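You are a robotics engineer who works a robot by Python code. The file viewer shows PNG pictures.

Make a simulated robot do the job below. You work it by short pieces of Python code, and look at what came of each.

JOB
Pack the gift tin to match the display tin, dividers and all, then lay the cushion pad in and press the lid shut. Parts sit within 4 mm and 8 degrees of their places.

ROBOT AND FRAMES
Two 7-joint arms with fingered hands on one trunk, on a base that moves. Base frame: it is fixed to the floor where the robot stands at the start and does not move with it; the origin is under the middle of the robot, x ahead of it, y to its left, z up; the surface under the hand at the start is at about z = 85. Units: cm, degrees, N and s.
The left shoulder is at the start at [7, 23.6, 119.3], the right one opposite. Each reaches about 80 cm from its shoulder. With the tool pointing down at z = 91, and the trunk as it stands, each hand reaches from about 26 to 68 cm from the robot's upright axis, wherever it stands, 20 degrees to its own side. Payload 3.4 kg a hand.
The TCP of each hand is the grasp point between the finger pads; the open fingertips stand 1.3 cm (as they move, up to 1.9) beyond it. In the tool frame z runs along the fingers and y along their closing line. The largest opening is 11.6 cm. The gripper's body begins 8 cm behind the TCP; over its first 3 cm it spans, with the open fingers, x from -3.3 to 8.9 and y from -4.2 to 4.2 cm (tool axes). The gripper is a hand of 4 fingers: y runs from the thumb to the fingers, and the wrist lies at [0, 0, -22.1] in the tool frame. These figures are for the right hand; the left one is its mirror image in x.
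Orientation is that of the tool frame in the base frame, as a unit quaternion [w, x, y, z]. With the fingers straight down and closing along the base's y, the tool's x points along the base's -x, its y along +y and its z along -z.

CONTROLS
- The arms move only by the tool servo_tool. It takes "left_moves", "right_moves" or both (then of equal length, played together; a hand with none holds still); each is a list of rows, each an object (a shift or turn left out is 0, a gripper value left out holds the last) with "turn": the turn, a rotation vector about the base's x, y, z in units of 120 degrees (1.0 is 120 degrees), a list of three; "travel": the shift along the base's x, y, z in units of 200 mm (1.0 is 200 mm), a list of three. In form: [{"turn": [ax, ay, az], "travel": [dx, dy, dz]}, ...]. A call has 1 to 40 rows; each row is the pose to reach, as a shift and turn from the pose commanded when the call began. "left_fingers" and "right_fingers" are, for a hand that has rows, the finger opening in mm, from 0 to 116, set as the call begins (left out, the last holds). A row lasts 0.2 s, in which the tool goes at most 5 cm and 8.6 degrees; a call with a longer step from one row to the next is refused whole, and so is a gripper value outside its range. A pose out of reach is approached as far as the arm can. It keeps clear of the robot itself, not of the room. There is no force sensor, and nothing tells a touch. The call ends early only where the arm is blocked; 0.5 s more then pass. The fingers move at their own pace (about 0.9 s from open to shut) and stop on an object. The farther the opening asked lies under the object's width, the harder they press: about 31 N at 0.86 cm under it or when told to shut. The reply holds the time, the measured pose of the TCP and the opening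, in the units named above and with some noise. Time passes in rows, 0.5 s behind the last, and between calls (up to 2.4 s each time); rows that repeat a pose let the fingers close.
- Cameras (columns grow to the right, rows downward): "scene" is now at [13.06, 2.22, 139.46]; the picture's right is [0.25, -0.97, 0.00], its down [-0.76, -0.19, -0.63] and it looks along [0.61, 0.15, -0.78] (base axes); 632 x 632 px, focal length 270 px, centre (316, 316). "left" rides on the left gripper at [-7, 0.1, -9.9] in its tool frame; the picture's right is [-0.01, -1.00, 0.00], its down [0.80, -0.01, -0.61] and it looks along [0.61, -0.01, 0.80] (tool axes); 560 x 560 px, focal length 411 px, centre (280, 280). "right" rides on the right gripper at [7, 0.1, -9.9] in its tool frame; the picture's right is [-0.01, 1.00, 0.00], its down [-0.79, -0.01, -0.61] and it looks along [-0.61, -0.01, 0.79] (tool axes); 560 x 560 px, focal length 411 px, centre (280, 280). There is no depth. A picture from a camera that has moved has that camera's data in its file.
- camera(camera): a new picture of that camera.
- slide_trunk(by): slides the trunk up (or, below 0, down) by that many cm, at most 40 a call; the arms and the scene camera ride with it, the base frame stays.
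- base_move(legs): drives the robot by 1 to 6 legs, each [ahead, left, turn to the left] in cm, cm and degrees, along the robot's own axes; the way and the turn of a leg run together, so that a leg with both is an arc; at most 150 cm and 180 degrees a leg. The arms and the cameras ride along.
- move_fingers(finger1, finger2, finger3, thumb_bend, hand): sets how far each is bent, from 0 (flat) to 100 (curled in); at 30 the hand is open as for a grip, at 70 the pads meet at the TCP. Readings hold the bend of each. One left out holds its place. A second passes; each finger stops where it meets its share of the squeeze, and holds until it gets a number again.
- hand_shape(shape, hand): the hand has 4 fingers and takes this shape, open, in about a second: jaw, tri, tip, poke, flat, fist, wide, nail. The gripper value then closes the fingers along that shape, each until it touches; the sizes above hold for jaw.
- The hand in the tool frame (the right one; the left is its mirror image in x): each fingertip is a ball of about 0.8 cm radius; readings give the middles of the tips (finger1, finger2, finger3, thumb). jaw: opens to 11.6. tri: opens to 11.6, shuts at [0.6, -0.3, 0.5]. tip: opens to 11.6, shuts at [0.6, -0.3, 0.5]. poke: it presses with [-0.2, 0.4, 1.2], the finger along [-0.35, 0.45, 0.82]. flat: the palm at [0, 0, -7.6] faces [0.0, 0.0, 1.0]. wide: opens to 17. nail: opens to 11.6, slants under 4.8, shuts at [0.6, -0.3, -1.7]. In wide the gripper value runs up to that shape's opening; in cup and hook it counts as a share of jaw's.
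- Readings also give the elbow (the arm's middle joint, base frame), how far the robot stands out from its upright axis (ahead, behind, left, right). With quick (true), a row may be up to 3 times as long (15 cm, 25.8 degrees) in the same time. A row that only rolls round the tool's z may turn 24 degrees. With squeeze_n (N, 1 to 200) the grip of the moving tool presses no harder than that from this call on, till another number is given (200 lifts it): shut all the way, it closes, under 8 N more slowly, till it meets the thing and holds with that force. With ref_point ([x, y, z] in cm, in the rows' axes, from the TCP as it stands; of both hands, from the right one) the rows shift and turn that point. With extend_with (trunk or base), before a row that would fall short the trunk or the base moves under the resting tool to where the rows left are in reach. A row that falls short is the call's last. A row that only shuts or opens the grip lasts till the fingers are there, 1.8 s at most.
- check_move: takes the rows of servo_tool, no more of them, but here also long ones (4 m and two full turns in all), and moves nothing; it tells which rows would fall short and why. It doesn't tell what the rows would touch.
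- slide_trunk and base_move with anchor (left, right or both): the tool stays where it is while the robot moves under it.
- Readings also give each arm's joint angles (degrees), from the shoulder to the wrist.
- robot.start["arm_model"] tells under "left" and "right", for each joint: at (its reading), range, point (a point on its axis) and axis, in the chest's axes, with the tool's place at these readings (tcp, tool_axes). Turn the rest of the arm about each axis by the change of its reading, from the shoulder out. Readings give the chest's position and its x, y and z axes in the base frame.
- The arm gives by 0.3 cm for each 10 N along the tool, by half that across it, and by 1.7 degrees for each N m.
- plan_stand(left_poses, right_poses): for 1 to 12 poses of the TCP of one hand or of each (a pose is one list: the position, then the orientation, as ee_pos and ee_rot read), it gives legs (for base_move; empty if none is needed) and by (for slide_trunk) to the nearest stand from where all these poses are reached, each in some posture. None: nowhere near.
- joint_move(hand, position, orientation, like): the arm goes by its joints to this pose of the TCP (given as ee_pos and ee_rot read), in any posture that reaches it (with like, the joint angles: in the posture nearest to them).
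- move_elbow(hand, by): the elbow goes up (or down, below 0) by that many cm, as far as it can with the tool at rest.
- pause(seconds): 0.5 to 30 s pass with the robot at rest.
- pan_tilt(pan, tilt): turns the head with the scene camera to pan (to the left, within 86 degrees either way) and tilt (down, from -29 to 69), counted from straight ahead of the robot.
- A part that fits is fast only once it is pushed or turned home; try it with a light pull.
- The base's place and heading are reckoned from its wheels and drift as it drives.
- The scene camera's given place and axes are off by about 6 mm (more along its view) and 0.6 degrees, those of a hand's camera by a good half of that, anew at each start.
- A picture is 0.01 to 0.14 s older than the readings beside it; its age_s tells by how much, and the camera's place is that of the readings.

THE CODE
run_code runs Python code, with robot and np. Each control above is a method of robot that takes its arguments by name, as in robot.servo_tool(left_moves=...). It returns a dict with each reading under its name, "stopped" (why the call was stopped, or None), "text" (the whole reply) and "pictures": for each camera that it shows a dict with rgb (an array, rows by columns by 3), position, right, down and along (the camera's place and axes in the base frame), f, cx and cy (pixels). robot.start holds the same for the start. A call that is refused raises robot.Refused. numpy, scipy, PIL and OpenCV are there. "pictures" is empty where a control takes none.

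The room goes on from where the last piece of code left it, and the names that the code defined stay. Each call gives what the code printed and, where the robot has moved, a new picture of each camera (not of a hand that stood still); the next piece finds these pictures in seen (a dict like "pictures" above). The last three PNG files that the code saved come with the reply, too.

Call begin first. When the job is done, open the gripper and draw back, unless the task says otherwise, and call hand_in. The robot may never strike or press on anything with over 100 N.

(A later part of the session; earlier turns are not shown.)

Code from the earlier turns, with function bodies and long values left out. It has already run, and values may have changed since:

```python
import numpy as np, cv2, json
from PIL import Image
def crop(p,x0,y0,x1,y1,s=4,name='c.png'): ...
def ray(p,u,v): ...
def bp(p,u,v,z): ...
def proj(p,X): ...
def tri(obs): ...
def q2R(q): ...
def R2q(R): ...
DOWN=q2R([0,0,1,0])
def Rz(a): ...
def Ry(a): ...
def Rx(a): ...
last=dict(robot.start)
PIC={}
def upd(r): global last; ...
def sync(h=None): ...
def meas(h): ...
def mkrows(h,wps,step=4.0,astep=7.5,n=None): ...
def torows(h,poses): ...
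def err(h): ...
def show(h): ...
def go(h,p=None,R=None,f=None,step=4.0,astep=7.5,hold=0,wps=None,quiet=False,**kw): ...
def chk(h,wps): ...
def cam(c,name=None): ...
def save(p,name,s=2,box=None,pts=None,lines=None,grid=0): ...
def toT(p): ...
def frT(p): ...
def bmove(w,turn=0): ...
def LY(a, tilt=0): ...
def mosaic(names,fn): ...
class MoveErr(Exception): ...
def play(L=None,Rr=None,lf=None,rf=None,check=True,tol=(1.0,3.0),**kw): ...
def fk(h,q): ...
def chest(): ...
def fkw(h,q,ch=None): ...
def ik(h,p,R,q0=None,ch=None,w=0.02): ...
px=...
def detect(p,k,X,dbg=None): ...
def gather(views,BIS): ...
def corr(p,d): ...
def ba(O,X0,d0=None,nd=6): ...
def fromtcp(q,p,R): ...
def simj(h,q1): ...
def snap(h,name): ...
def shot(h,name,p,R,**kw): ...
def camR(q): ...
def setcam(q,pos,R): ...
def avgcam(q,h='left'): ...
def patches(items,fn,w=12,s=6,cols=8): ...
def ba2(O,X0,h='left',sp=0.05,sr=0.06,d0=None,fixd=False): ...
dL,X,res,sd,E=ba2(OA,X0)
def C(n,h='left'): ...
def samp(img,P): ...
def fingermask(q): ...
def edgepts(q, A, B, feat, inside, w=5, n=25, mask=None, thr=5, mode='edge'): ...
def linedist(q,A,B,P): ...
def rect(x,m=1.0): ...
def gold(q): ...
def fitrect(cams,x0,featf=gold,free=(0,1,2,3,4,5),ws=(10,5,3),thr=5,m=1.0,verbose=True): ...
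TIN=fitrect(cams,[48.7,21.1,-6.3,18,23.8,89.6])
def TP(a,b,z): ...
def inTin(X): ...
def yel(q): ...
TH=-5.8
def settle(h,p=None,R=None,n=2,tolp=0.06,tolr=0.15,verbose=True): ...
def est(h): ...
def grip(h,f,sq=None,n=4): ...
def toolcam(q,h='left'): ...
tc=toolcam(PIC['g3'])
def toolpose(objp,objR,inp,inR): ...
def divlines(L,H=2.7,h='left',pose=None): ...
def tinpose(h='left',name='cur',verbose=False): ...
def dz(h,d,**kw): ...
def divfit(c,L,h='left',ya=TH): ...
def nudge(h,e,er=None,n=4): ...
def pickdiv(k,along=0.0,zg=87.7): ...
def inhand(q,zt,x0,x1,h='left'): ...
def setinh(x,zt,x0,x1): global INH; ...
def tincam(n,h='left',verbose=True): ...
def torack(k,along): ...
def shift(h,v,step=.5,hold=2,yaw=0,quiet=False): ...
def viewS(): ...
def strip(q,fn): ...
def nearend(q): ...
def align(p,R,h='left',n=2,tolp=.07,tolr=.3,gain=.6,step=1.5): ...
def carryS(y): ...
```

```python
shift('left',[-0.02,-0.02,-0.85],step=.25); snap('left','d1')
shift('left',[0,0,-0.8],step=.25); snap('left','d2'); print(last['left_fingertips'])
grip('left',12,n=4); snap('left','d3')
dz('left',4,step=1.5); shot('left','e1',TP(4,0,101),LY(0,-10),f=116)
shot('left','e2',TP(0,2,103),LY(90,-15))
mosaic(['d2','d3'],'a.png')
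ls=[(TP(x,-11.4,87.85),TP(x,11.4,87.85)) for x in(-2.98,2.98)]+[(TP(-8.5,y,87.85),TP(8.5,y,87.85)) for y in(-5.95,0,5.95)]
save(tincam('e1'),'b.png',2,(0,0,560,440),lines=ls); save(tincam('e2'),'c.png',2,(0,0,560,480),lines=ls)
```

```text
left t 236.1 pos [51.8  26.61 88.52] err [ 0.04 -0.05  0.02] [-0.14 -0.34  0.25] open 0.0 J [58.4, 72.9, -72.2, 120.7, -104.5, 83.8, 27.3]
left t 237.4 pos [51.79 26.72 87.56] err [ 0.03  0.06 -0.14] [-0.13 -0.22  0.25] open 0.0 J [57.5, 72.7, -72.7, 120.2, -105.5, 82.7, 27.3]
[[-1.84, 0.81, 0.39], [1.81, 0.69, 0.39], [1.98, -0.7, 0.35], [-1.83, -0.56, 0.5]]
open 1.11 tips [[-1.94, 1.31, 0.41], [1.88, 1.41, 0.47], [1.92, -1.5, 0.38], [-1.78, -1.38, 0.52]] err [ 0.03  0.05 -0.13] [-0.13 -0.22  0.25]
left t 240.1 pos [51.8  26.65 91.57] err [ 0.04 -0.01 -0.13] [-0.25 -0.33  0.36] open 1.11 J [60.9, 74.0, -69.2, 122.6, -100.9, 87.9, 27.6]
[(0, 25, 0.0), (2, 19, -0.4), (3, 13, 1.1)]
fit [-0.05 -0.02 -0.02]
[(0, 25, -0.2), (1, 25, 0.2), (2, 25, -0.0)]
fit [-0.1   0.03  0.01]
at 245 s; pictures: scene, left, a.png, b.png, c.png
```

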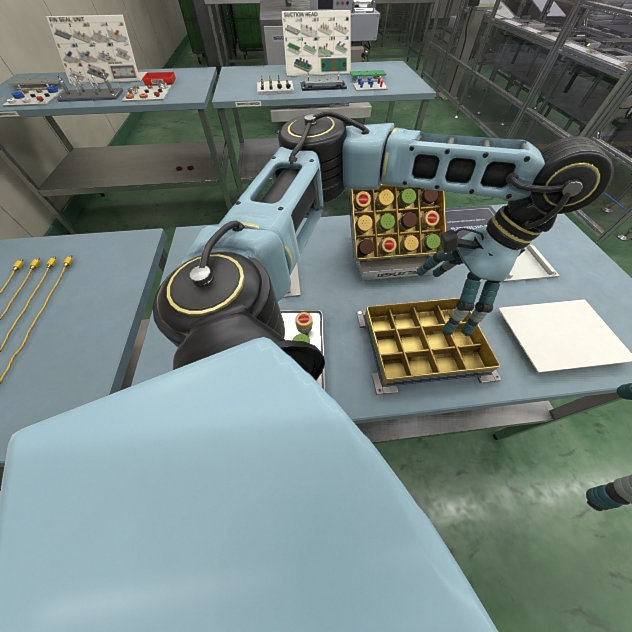

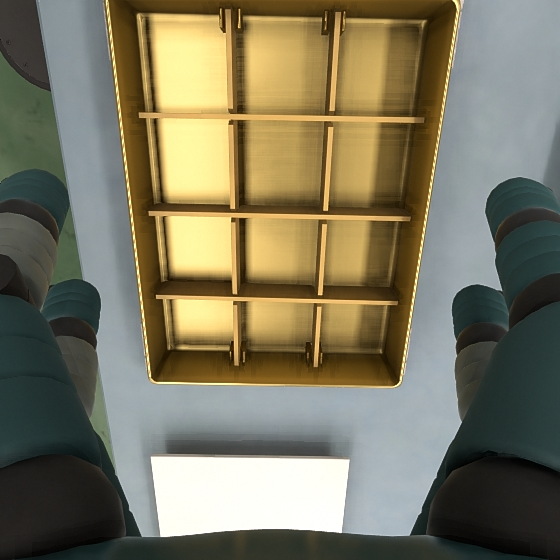

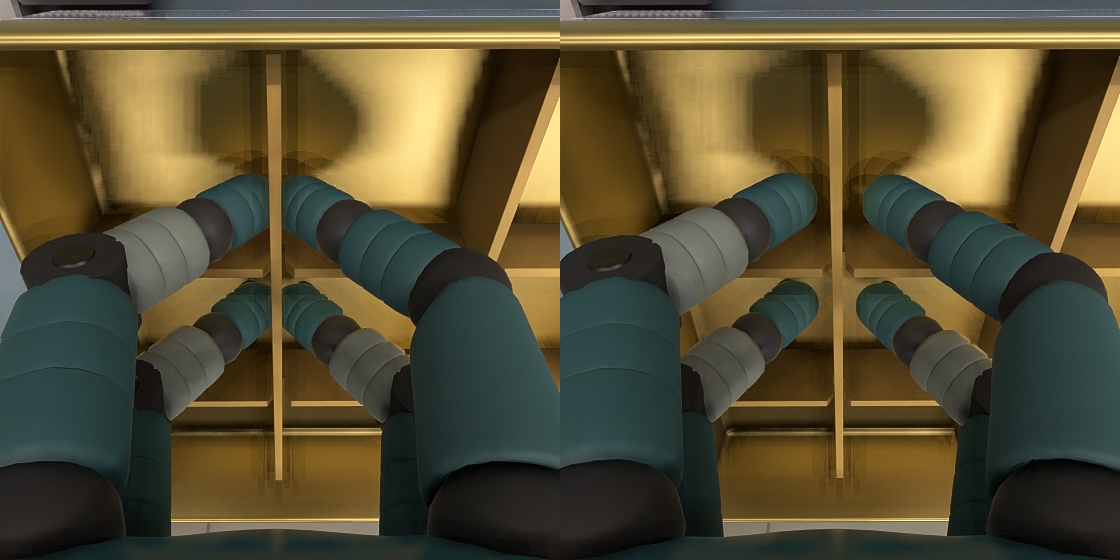

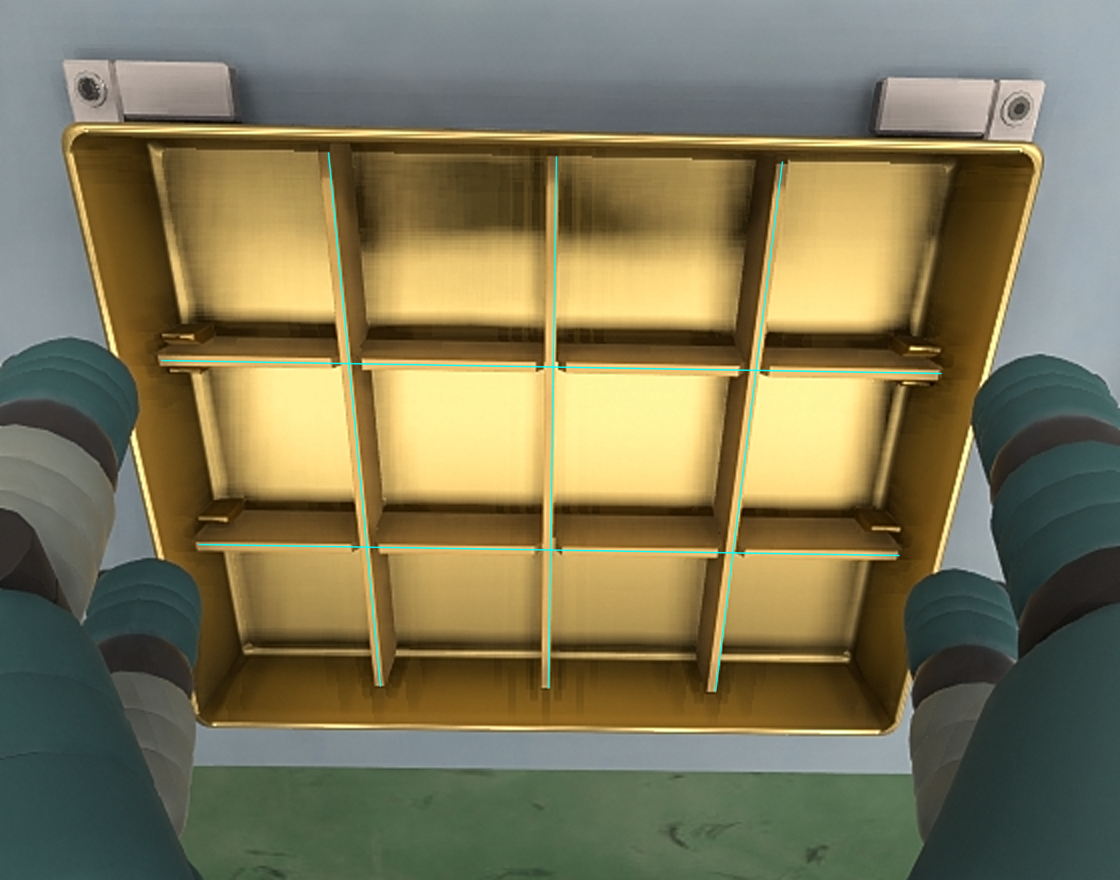

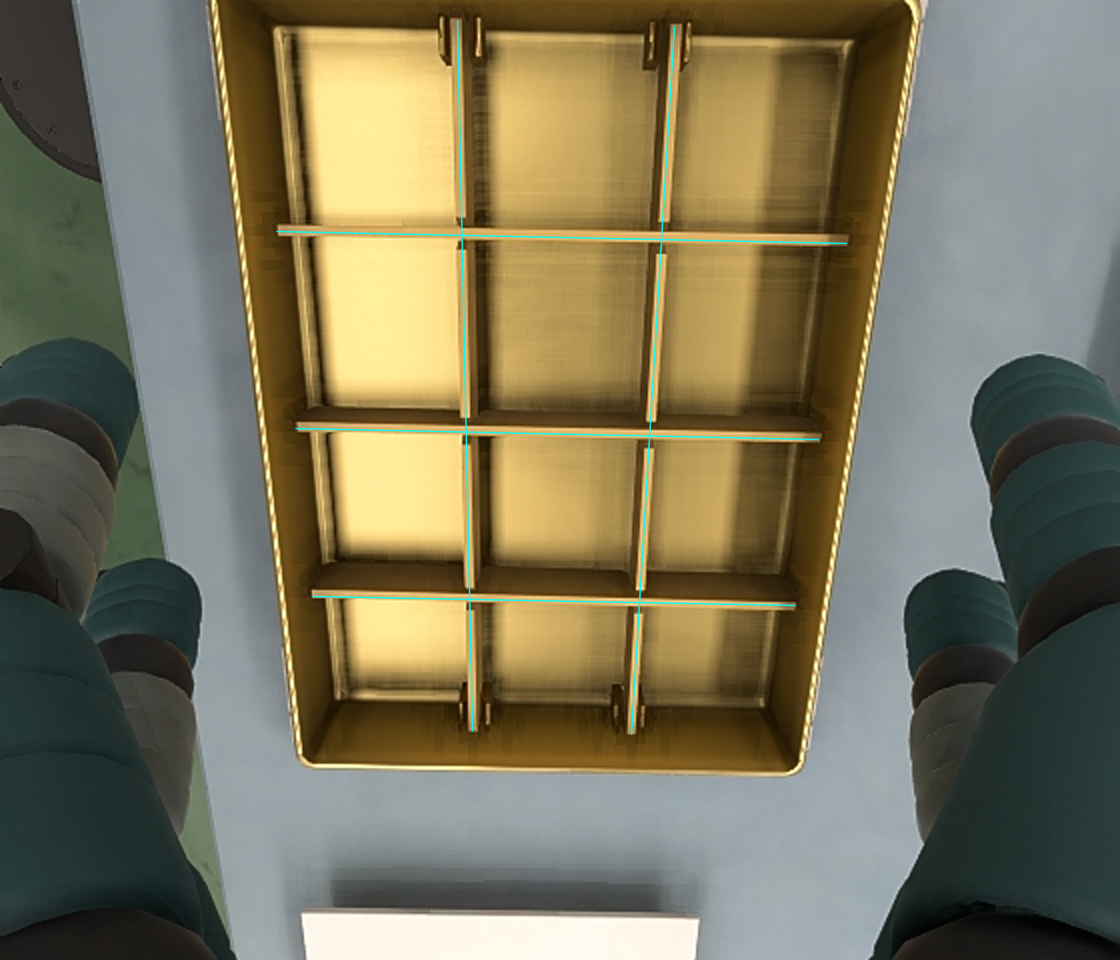

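```python
im=PIC['r0']['rgb'][330:545,225:500][::-1,::-1]
Image.fromarray(cv2.resize(np.ascontiguousarray(im),None,fx=4,fy=4,interpolation=cv2.INTER_CUBIC)).save('a.png')
BIS={k:X[k] for k in px}
def circ(c,r,z,n=40):
    t=np.linspace(0,2*np.pi,n+1); P=np.c_[c[0]+r*np.cos(t),c[1]+r*np.sin(t),t*0+z]; return list(zip(P[:-1],P[1:]))
q=C('b1'); c=BIS['G2']
save(q,'b.png',7,(195,270,350,370),grid=10,lines=circ(c,1.8,88.8)+circ(BIS['R1'],1.8,85.25))
q=C('k3'); save(q,'c.png',7,(0,0,120,200),grid=10,lines=circ(BIS['G1'],1.8,88.8)+circ(BIS['G1'],1.5,85.25)+circ(BIS['G1'],1.9,87.3))
```

```text
at 245 s; pictures: a.png, b.png, c.png
```

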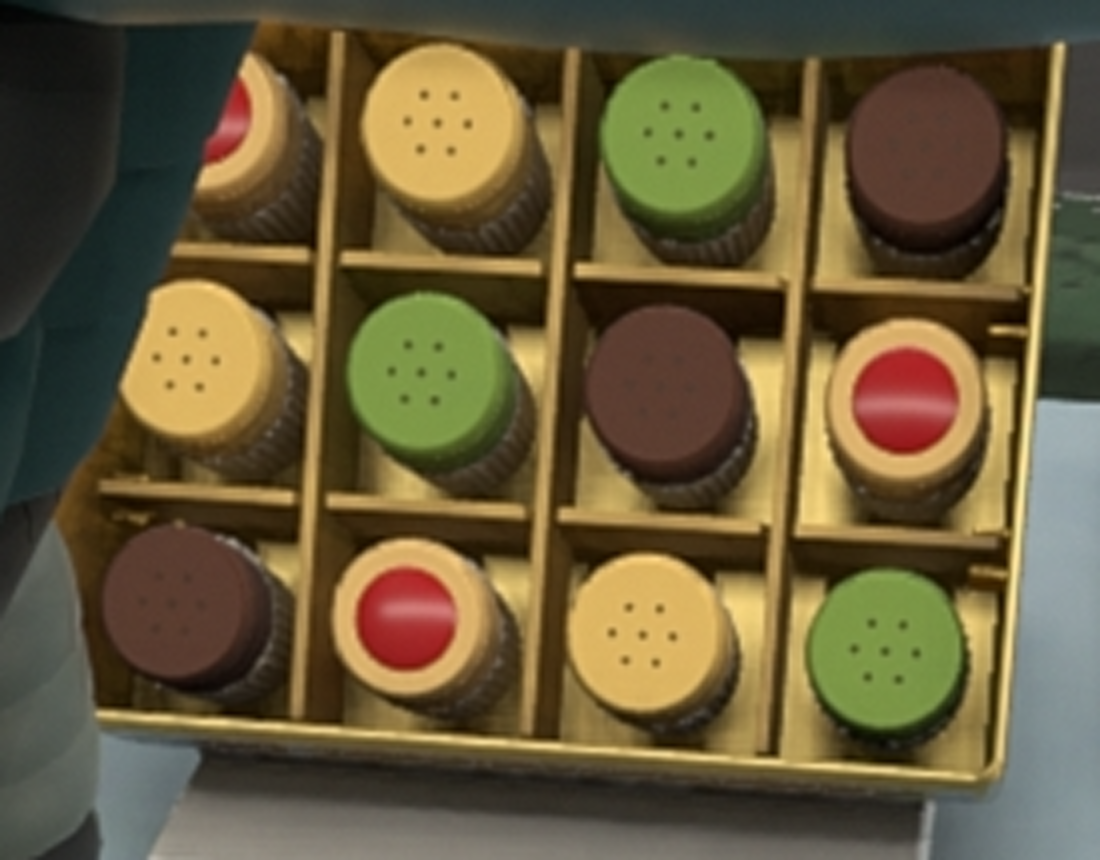

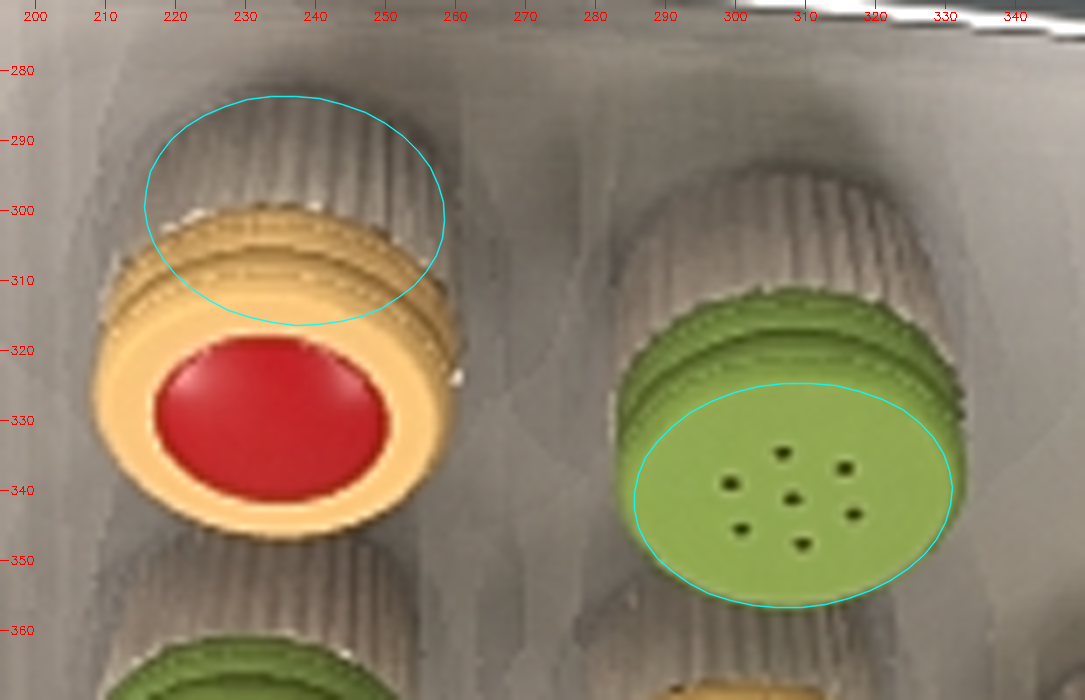

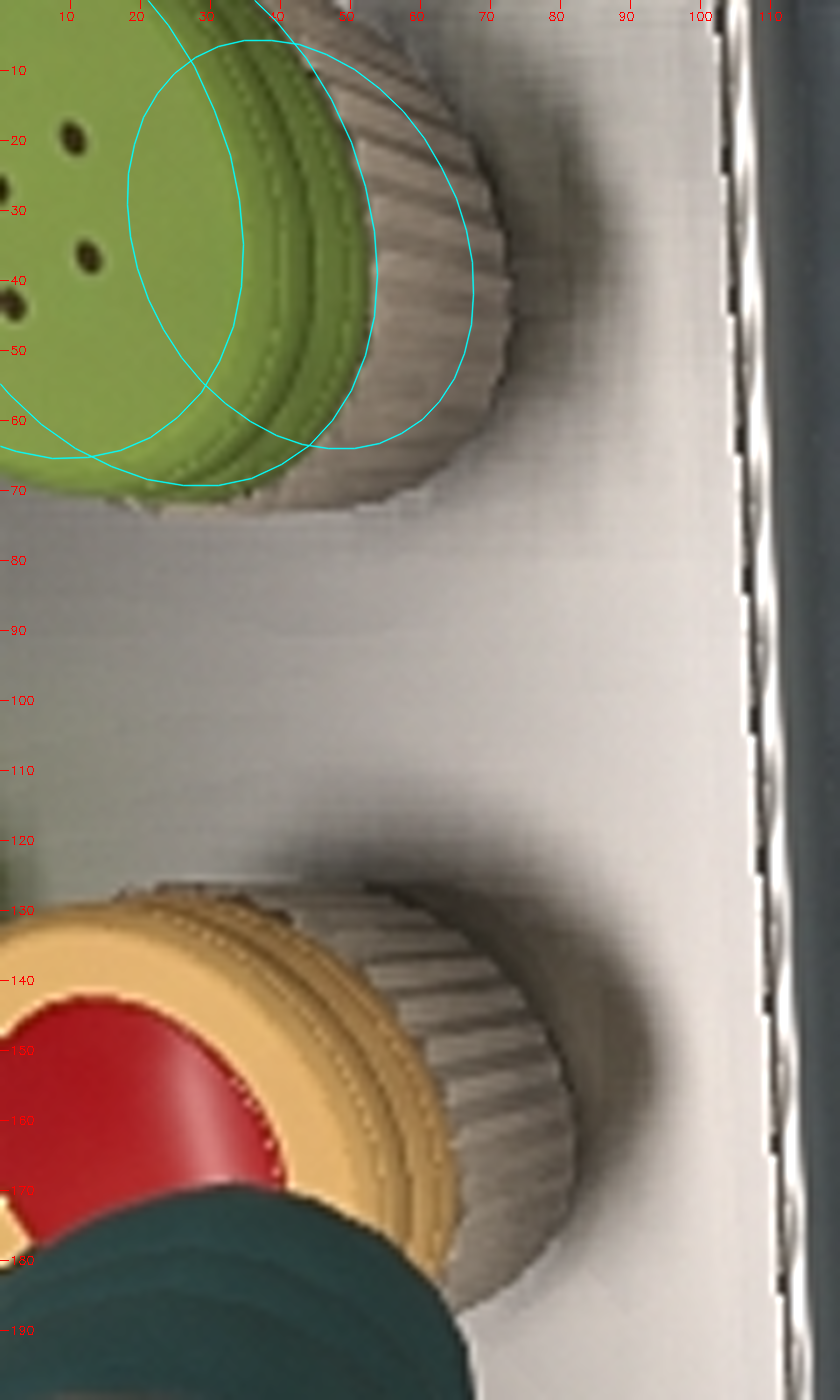

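```python
go('left',TP(0,0,103),LY(90),hold=2)
for sh,fs in(('jaw',[24]),('tip',[60,40]),('tri',[40]),('nail',[40])):
    upd(robot.hand_shape(shape=sh,hand='left'))
    for f in fs:
        grip('left',f,n=6); snap('left',f'{sh}{f}'); print(sh,f,last['left_bend']); PIC[f'R{sh}{f}']=cam('scene')
mosaic(['jaw24','tip40','tri40','nail40'],'a.png')
Image.fromarray(np.hstack([cv2.resize(PIC['R'+n]['rgb'][220:340,420:530],None,fx=3,fy=3,interpolation=cv2.INTER_CUBIC) for n in['jaw24','tip40','tri40','nail40']])).save('b.png')
```

```text
left t 245.9 pos [ 48.33  20.9  103.03] err [ 0.01 -0.08  0.03] [ 0.24 -0.09  0.21] open 11.61 J [94.0, 60.4, -85.2, 111.7, -85.2, 97.2, 123.2]
open 2.43 tips [[-1.76, 2.05, 0.52], [1.96, 1.93, 0.42], [1.87, -1.92, 0.5], [-1.87, -2.0, 0.44]] err [ 0.02 -0.06  0.03] [ 0.24 -0.09  0.21]
jaw 24 [62.0, 62.0, 62.0, 61.0]
open 5.89 tips [[-1.92, 3.78, 0.5], [1.85, 3.81, 0.5], [1.88, -3.71, 0.47], [-1.75, -3.63, 0.36]] err [ 0.02 -0.06  0.03] [ 0.24 -0.09  0.21]
tip 60 [49.0, 50.0, 50.0, 49.0]
open 4.09 tips [[-1.9, 2.83, 0.39], [1.88, 2.81, 0.41], [1.82, -2.83, 0.41], [-1.76, -2.76, 0.45]] err [ 0.02 -0.06  0.03] [ 0.24 -0.09  0.21]
tip 40 [56.0, 56.0, 56.0, 56.0]
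open 4.04 tips [[-1.9, 2.77, 0.54], [1.86, 2.63, 0.39], [1.9, -2.83, 0.41], [-1.73, -2.8, 0.5]] err [ 0.02 -0.06  0.03] [ 0.24 -0.09  0.21]
tri 40 [56.0, 57.0, 56.0, 56.0]
open 3.93 tips [[-1.9, 2.55, -1.66], [1.92, 2.58, -1.62], [1.78, -2.47, -1.62], [-1.91, -2.61, -1.6]] err [ 0.02 -0.06  0.03] [ 0.24 -0.09  0.21]
nail 40 [60.0, 60.0, 60.0, 48.0]
at 262 s; pictures: scene, left, a.png, b.png
```

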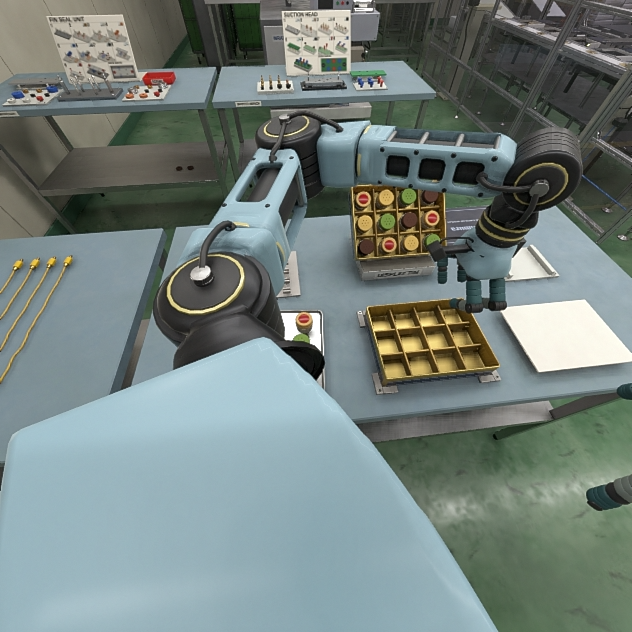

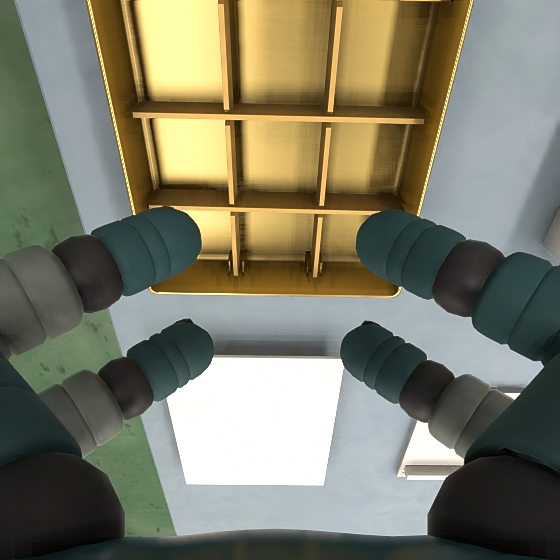

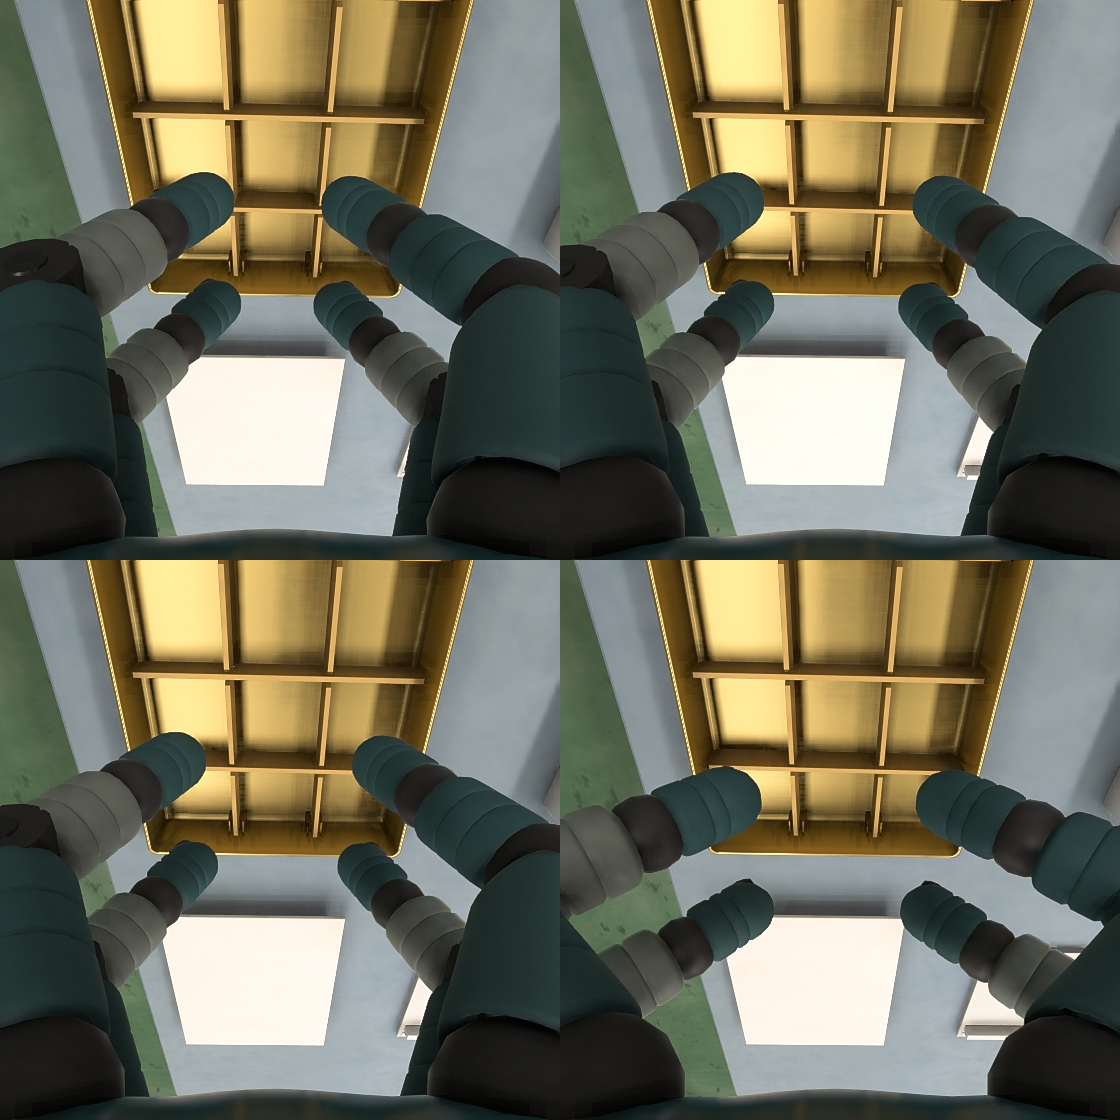

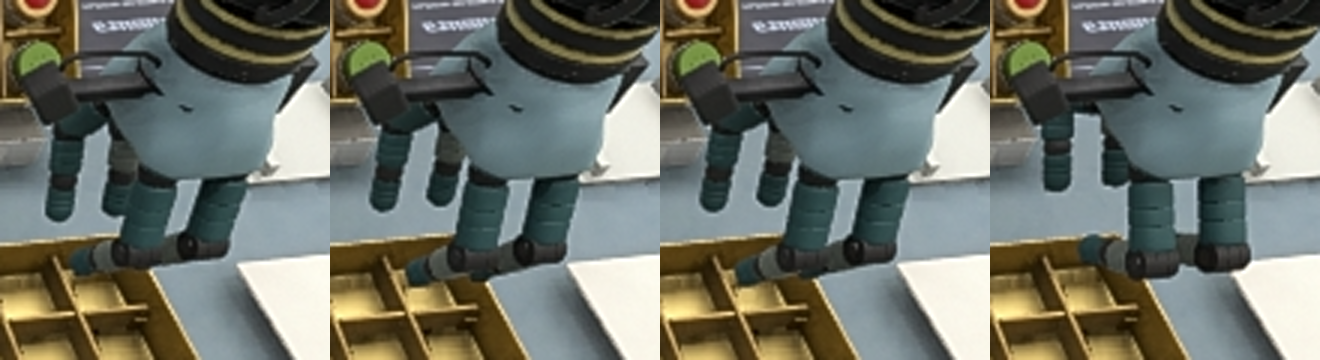

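```python
def bpx(tc,u,v,x):
    d=ray(tc,u,v);o=tc['position'];return o+d*(x-o[0])/d[0]
upd(robot.hand_shape(shape='jaw',hand='left'))
for b in(20,10,0):
    r=upd(robot.move_fingers(finger1=58,finger2=b,finger3=b,thumb_bend=58,hand='left')); print(b,last['left_bend'],last['left_fingertips'],last['left_opening'])
snap('left','f0')
save(PIC['jaw24'],'a.png',4,(270,150,560,440),grid=20)
save(PIC['tip40'],'b.png',4,(270,150,560,440),grid=20)
save(cam('scene'),'c.png',6,(400,200,560,360))
```

```text
20 [44.0, 20.0, 20.0, 57.0] [[-1.92, 4.41, 0.95], [1.93, 7.53, 0.02], [1.86, -7.61, 0.03], [-1.9, -3.51, 0.86]] 6.45
10 [54.0, 10.0, 10.0, 57.0] [[-1.98, 3.25, 0.54], [1.89, 8.46, -0.52], [1.94, -8.39, -0.58], [-1.95, -2.71, 0.53]] 4.42
0 [57.0, 0.0, 0.0, 57.0] [[-1.91, 2.72, 0.48], [1.92, 9.37, -1.23], [1.94, -9.15, -1.07], [-1.95, -2.71, 0.53]] 3.96
at 267 s; pictures: scene, a.png, b.png, c.png
```

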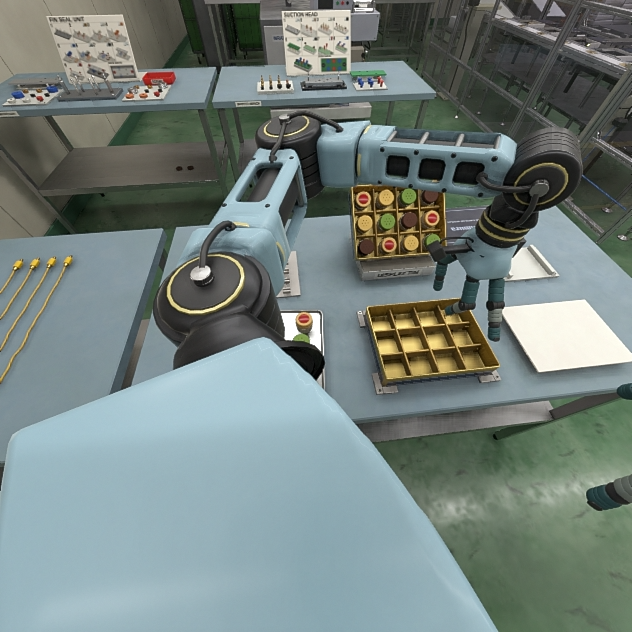

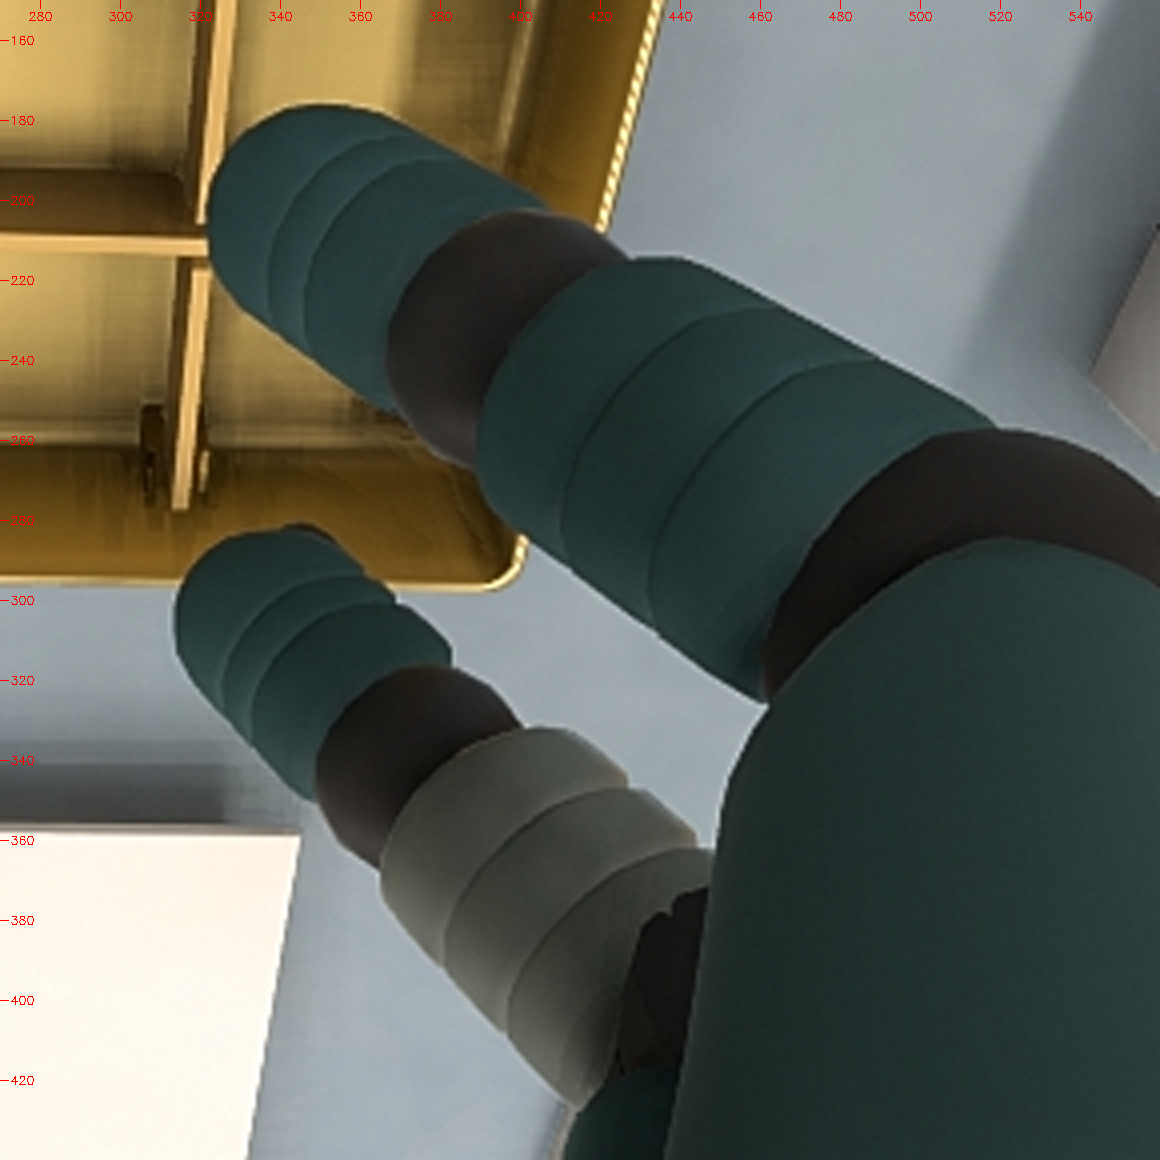

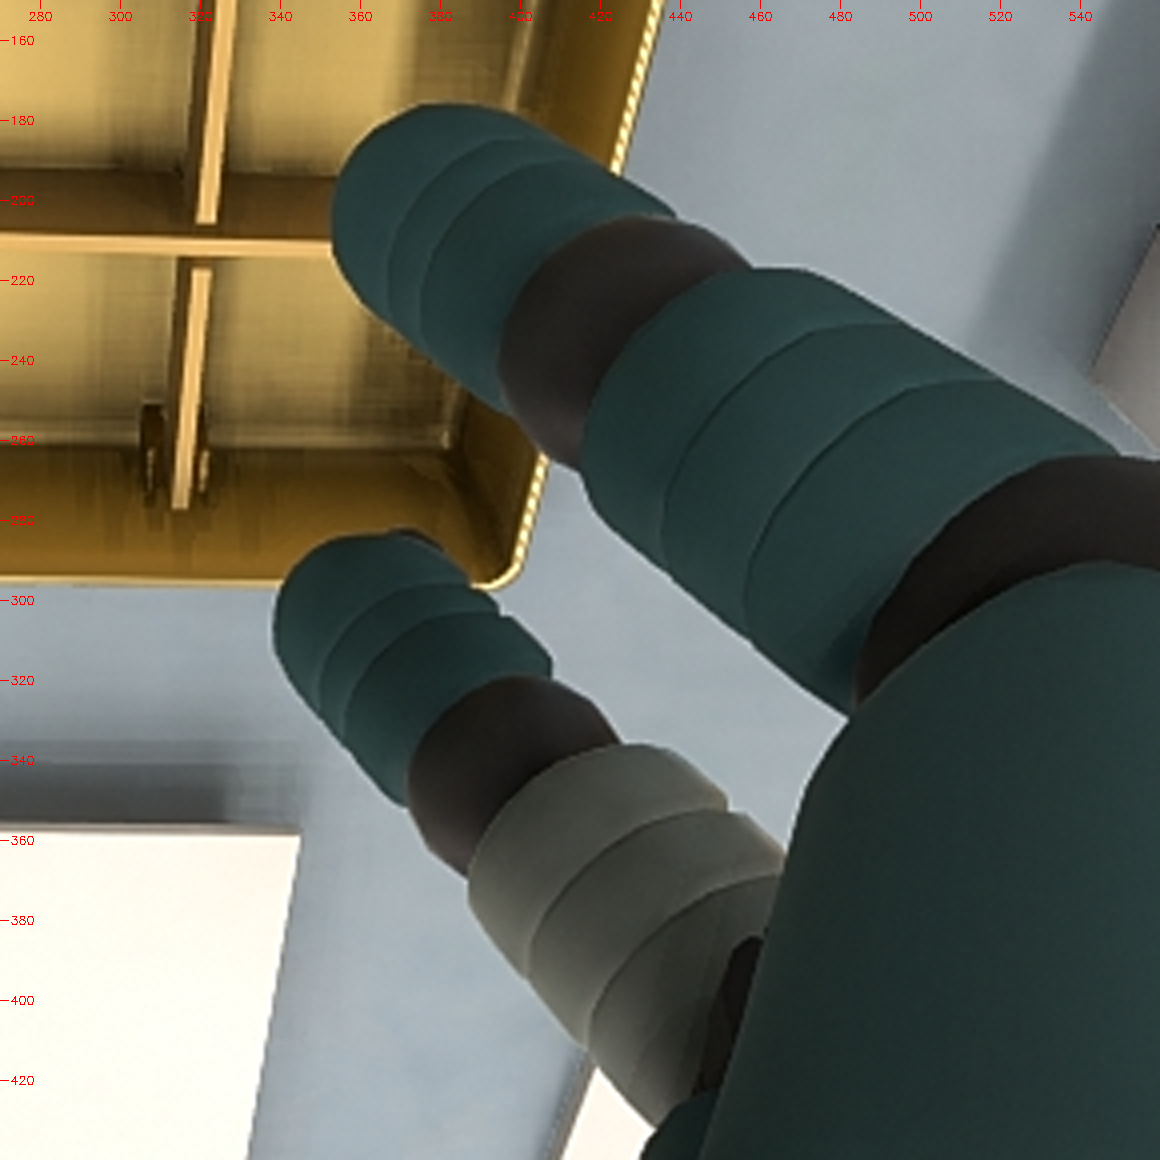

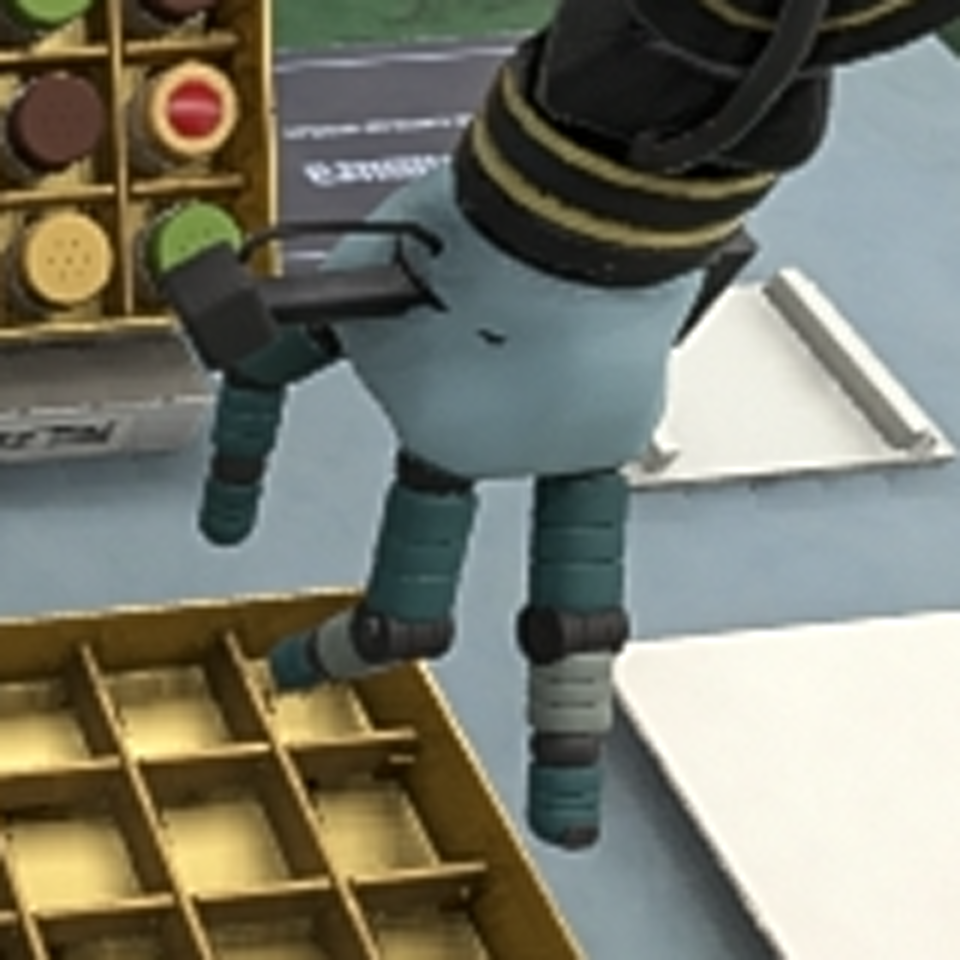

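```python
for nm,ps in dict(jaw24=[(351,205),(401,236),(519,312)],tip40=[(383,205),(430,238),(545,320)],far24=[(339,307),(376,344)]).items():
    x=1.9 if nm=='far24' else -1.9
    Q=[bpx(tc,u,v,x) for u,v in ps]; print(nm,Q,[np.degrees(np.arctan2(abs(b[1]-a[1]),a[2]-b[2])) for a,b in zip(Q,Q[1:])])
    print([ (q-tc['position'])@tc['along']/411 for q in Q])
```

```text
jaw24 [array([-1.9 , -1.97,  0.36]), array([-1.9 , -2.95, -1.24]), array([-1.9 , -4.54, -3.96])] [np.float64(31.58560080189878), np.float64(30.217221589324055)]
[np.float64(0.027131649446198145), np.float64(0.024052890919522653), np.float64(0.018813011950221996)]
tip40 [array([-1.9 , -2.85,  0.39]), array([-1.9 , -3.63, -1.31]), array([-1.9 , -4.92, -4.17])] [np.float64(24.79423821530531), np.float64(24.236303181276572)]
[np.float64(0.027201937514003634), np.float64(0.023921896868403396), np.float64(0.01840495391215209)]
far24 [array([ 1.9 , -2.05,  0.53]), array([ 1.9 , -2.96, -1.13])] [np.float64(28.709601215771407)]
[np.float64(0.03304311330450294), np.float64(0.029830178734031366)]
at 267 s; pictures: none, as the robot has not moved
```

```python
upd(robot.hand_shape(shape='jaw',hand='left'))
dz('left',7)
print(last['robot x, y, heading'],toT(np.r_[last['robot x, y, heading'][:2],0]))
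cur=np.array(last['robot x, y, heading']); tgt=frT([4.5,22,0])[:2]
h=np.radians(cur[2]); f=lambda w:[float(w@[np.cos(h),np.sin(h)]),float(w@[-np.sin(h),np.cos(h)]),0]
w1=frT([-4.5,0,0])[:2]
r=upd(robot.base_move(legs=[f(w1),f(tgt-cur[:2]-w1),[0,0,float(TH-cur[2])]])); sync(); print(r['text'])
upd(robot.pan_tilt(pan=15,tilt=55))
```

```text
left t 268.9 pos [ 48.13  21.03 109.83] err [-0.19  0.05 -0.17] [ 0.24 -0.09  0.21] open 11.49 J [100.0, 57.8, -80.2, 107.7, -79.1, 105.9, 123.4]
[14.89, 58.69, -77.0] [ 8.88 59.89  0.  ]
t: 275.0
left_ee_pos: [53.49, 38.23, 109.82]
left_ee_rot: [0.0, 0.973, -0.232, -0.003]
left_opening: 11.49
left_shape: jaw
left_bend: [30.0, 30.0, 30.0, 31.0]
left_fingertips: [[-1.95, 6.63, 0.49], [1.9, 6.56, 0.53], [1.93, -6.6, 0.43], [-1.86, -6.67, 0.36]]
left_joint angles: [100.0, 57.8, -80.2, 107.6, -79.0, 105.8, 123.4]
left_elbow: [36.26, 61.98, 123.61]
right_ee_pos: [43.89, 12.72, 112.01]
right_ee_rot: [0.001, 0.785, -0.62, -0.003]
right_opening: 11.59
right_shape: jaw
right_bend: [30.0, 30.0, 30.0, 30.0]
right_fingertips: [[1.87, 6.65, 0.5], [-1.96, 6.53, 0.52], [-1.89, -6.69, 0.5], [1.91, -6.6, 0.46]]
right_joint angles: [104.4, 22.7, -79.4, 103.7, 107.3, -101.9, -117.7]
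right_elbow: [33.74, -15.3, 126.95]
trunk travel left (down, up): [-70.6, 23.4]
robot x, y, heading: [6.33, 20.88, -8.6]
stands out: [49.1, 26.3, 52.3, 37.3]
chest position: [6.75, 20.81, 120.04]
chest axes: [[0.9892, -0.1464, -0.0026], [0.1464, 0.9892, -0.0015], [0.0028, 0.0011, 1.0]]
head pan, tilt: [64.9, 54.9]
at 277 s; pictures: scene, right, left
```

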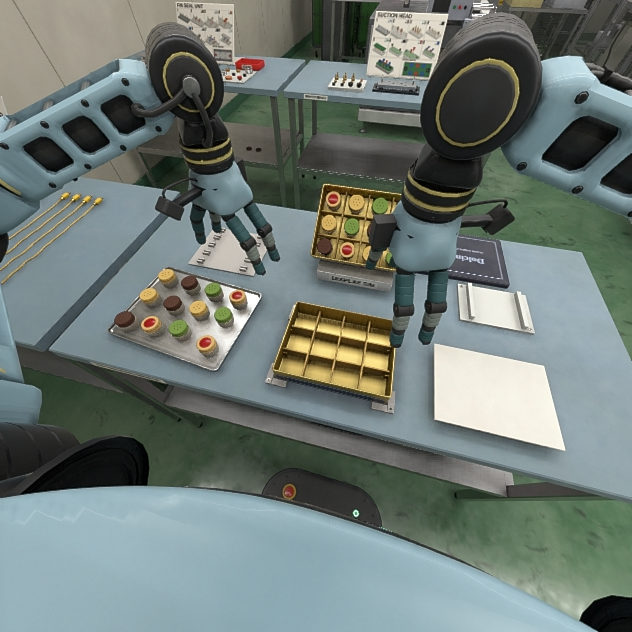

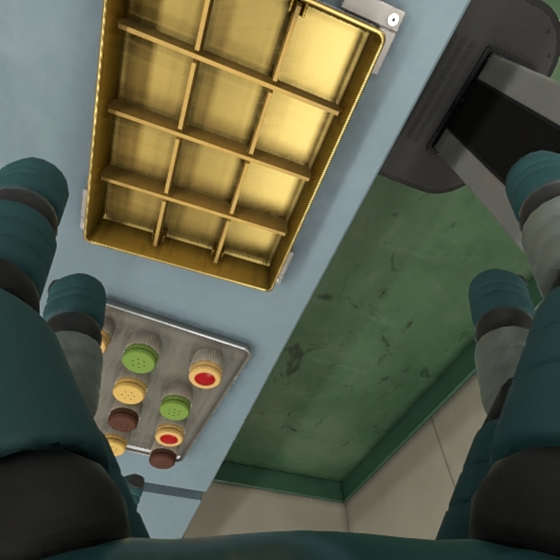

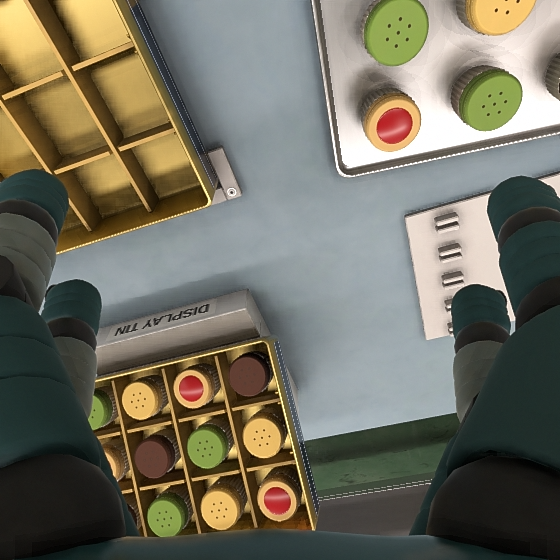

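```python
go('right',[40,-12,110],Rz(65)*DOWN)
shot('left','u1',[50,58,104],LY(150))
shot('left','u2',[46,56,104],LY(180))
shot('left','u3',[60,52,104],LY(0))
shot('left','u4',[54,62,103],LY(90,-10))
shot('left','u5',[54,22,105],LY(0))
shot('left','u6',[49,26,105],LY(90,-10))
shot('left','u7',[42,21,104],LY(170,-5))
shot('left','u8',[48,16,105],LY(-90,-10))
show('left')
for n in['u%d'%i for i in range(1,9)]:
    q=PIC[n]; t=fromtcp(q,*q['tcp']); print(n,q['position']-t['position'],np.degrees((camR(q)*camR(t).inv()).as_rotvec()))
mosaic(['u1','u2','u3','u4'],'a.png'); mosaic(['u5','u6','u7','u8'],'b.png')
```

```text
right t 279.1 pos [ 40.07 -12.39 110.11] err [ 0.07 -0.39  0.11] [ 0.03 -0.25  0.19] open 11.59 J [99.4, 71.7, -76.3, 121.4, 104.5, -107.2, -111.4]
Traceback (most recent call last):
  File "code55", line 10, in <module>
    shot('left','u8',[48,16,105],LY(-90,-10))
    ~~~~^^^^^^^^^^^^^^^^^^^^^^^^^^^^^^^^^^^^^
  File "code21", line 5, in shot
    go(h,p,R,hold=3,quiet=True,**kw); return snap(h,name)
    ~~^^^^^^^^^^^^^^^^^^^^^^^^^^^^^^
  File "code3", line 66, in go
    r=play(L=rows,lf=f,**kw) if h=='left' else play(Rr=rows,rf=f,**kw)
      ~~~~^^^^^^^^^^^^^^^^^^
  File "code13", line 17, in play
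    if 'every row is in reach' not in c['text']: raise MoveErr(c['text'])
                                                 ^^^^^^^^^^^^^^^^^^^^^^^^
MoveErr: left hand would fall short: row 8, 9, 10, 11, 12, 13, 14, 15, 16, 17 (row 8: joint 3, 7 at its end (1 is at the shoulder); short by 0.3 cm and 4.0 degrees; another posture of the arm reaches the last pose; with extend_with the robot looks for a place from which the rows are in reach)
left fingertips at the last pose, as now bent (base frame): [[54.4, 13.4, 104.8], [54.7, 17.1, 104.2], [41.6, 18.4, 104.2], [41.2, 14.7, 104.9]]
at 305 s; pictures: scene, right, left
```

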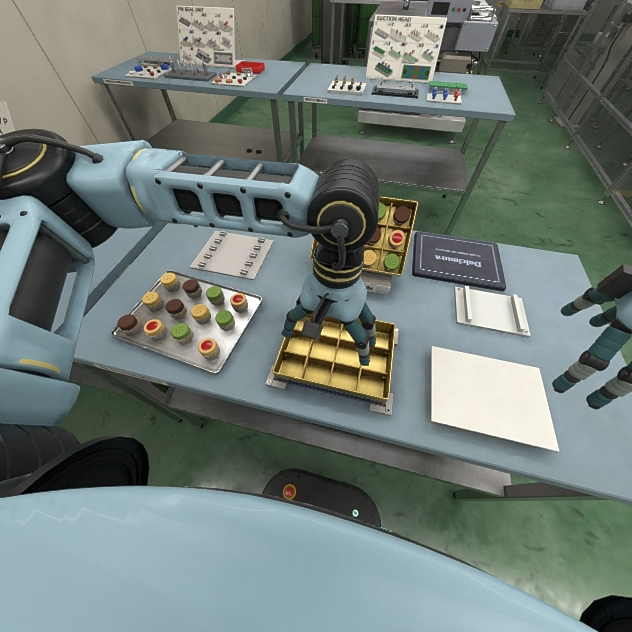

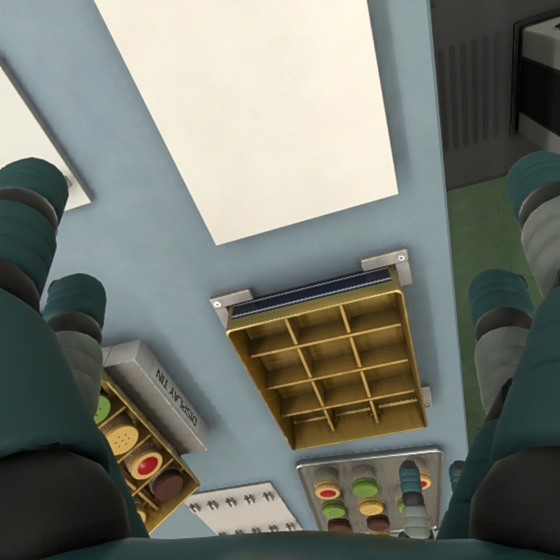

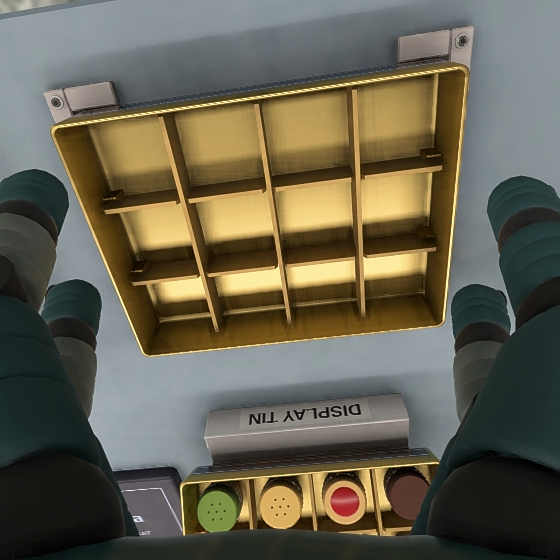

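```python
US=['u%d'%i for i in range(1,8)]
D=[]
for n in US:
    q=PIC[n]; t=fromtcp(q,*q['tcp']); D.append(q['position']-t['position']); print(n,D[-1],np.degrees((camR(q)*camR(t).inv()).as_rotvec()))
print(np.mean(D,0))
TIN_A=TIN.copy(); BIS_A=dict(BIS)
print(bp(C('u7'),56,102,85.9),bp(C('u7'),462,39,85.9),TP(-9.8,-12.8,0))
mosaic(['u1','u2','u3','u4'],'a.png')
T=fitrect([C(n) for n in('u5','u6','u7')],TIN,free=(0,1,2),ws=(25,10,5,3)); print(T)
T=fitrect([C(n) for n in('u5','u6','u7')],T,free=(0,1,2,5),ws=(5,3)); print(T)
save(C('u6'),'b.png',2,lines=[(A,B) for A,B,_ in rect(T,0)])
```

```text
u1 [ 0.05 -0.02  0.08] [-0.07 -0.08  0.1 ]
u2 [ 0.12 -0.16 -0.04] [-0.04  0.03  0.11]
u3 [0.1  0.   0.12] [-0.1   0.03  0.11]
u4 [-0.13 -0.08  0.02] [ 0.13 -0.14 -0.01]
u5 [0.   0.04 0.01] [-0.02 -0.13 -0.12]
u6 [-0.1  -0.16  0.21] [-0.11 -0.05 -0.11]
u7 [ 0.01 -0.04  0.02] [ 0.15 -0.04  0.11]
[ 0.01 -0.06  0.06]
[36.49  7.72 85.9 ] [39.76 33.11 85.9 ] [37.27  9.24  0.  ]
[(0, 25, 0.1), (2, 15, -0.6), (3, 25, -0.8), (0, 25, -0.1), (1, 25, -0.3), (2, 25, -0.1), (1, 25, 0.8), (2, 25, 0.5), (3, 25, 0.5)]
[47.95 19.17 -7.44 18.13 23.97 89.54]
[(0, 25, 0.1), (2, 15, -0.7), (3, 25, -0.7), (0, 25, -0.0), (1, 25, -0.4), (2, 25, -0.1), (1, 25, 0.7), (2, 25, 0.5), (3, 25, 0.7)]
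[47.95 19.18 -7.44 18.13 23.97 89.55]
at 305 s; pictures: a.png, b.png
```

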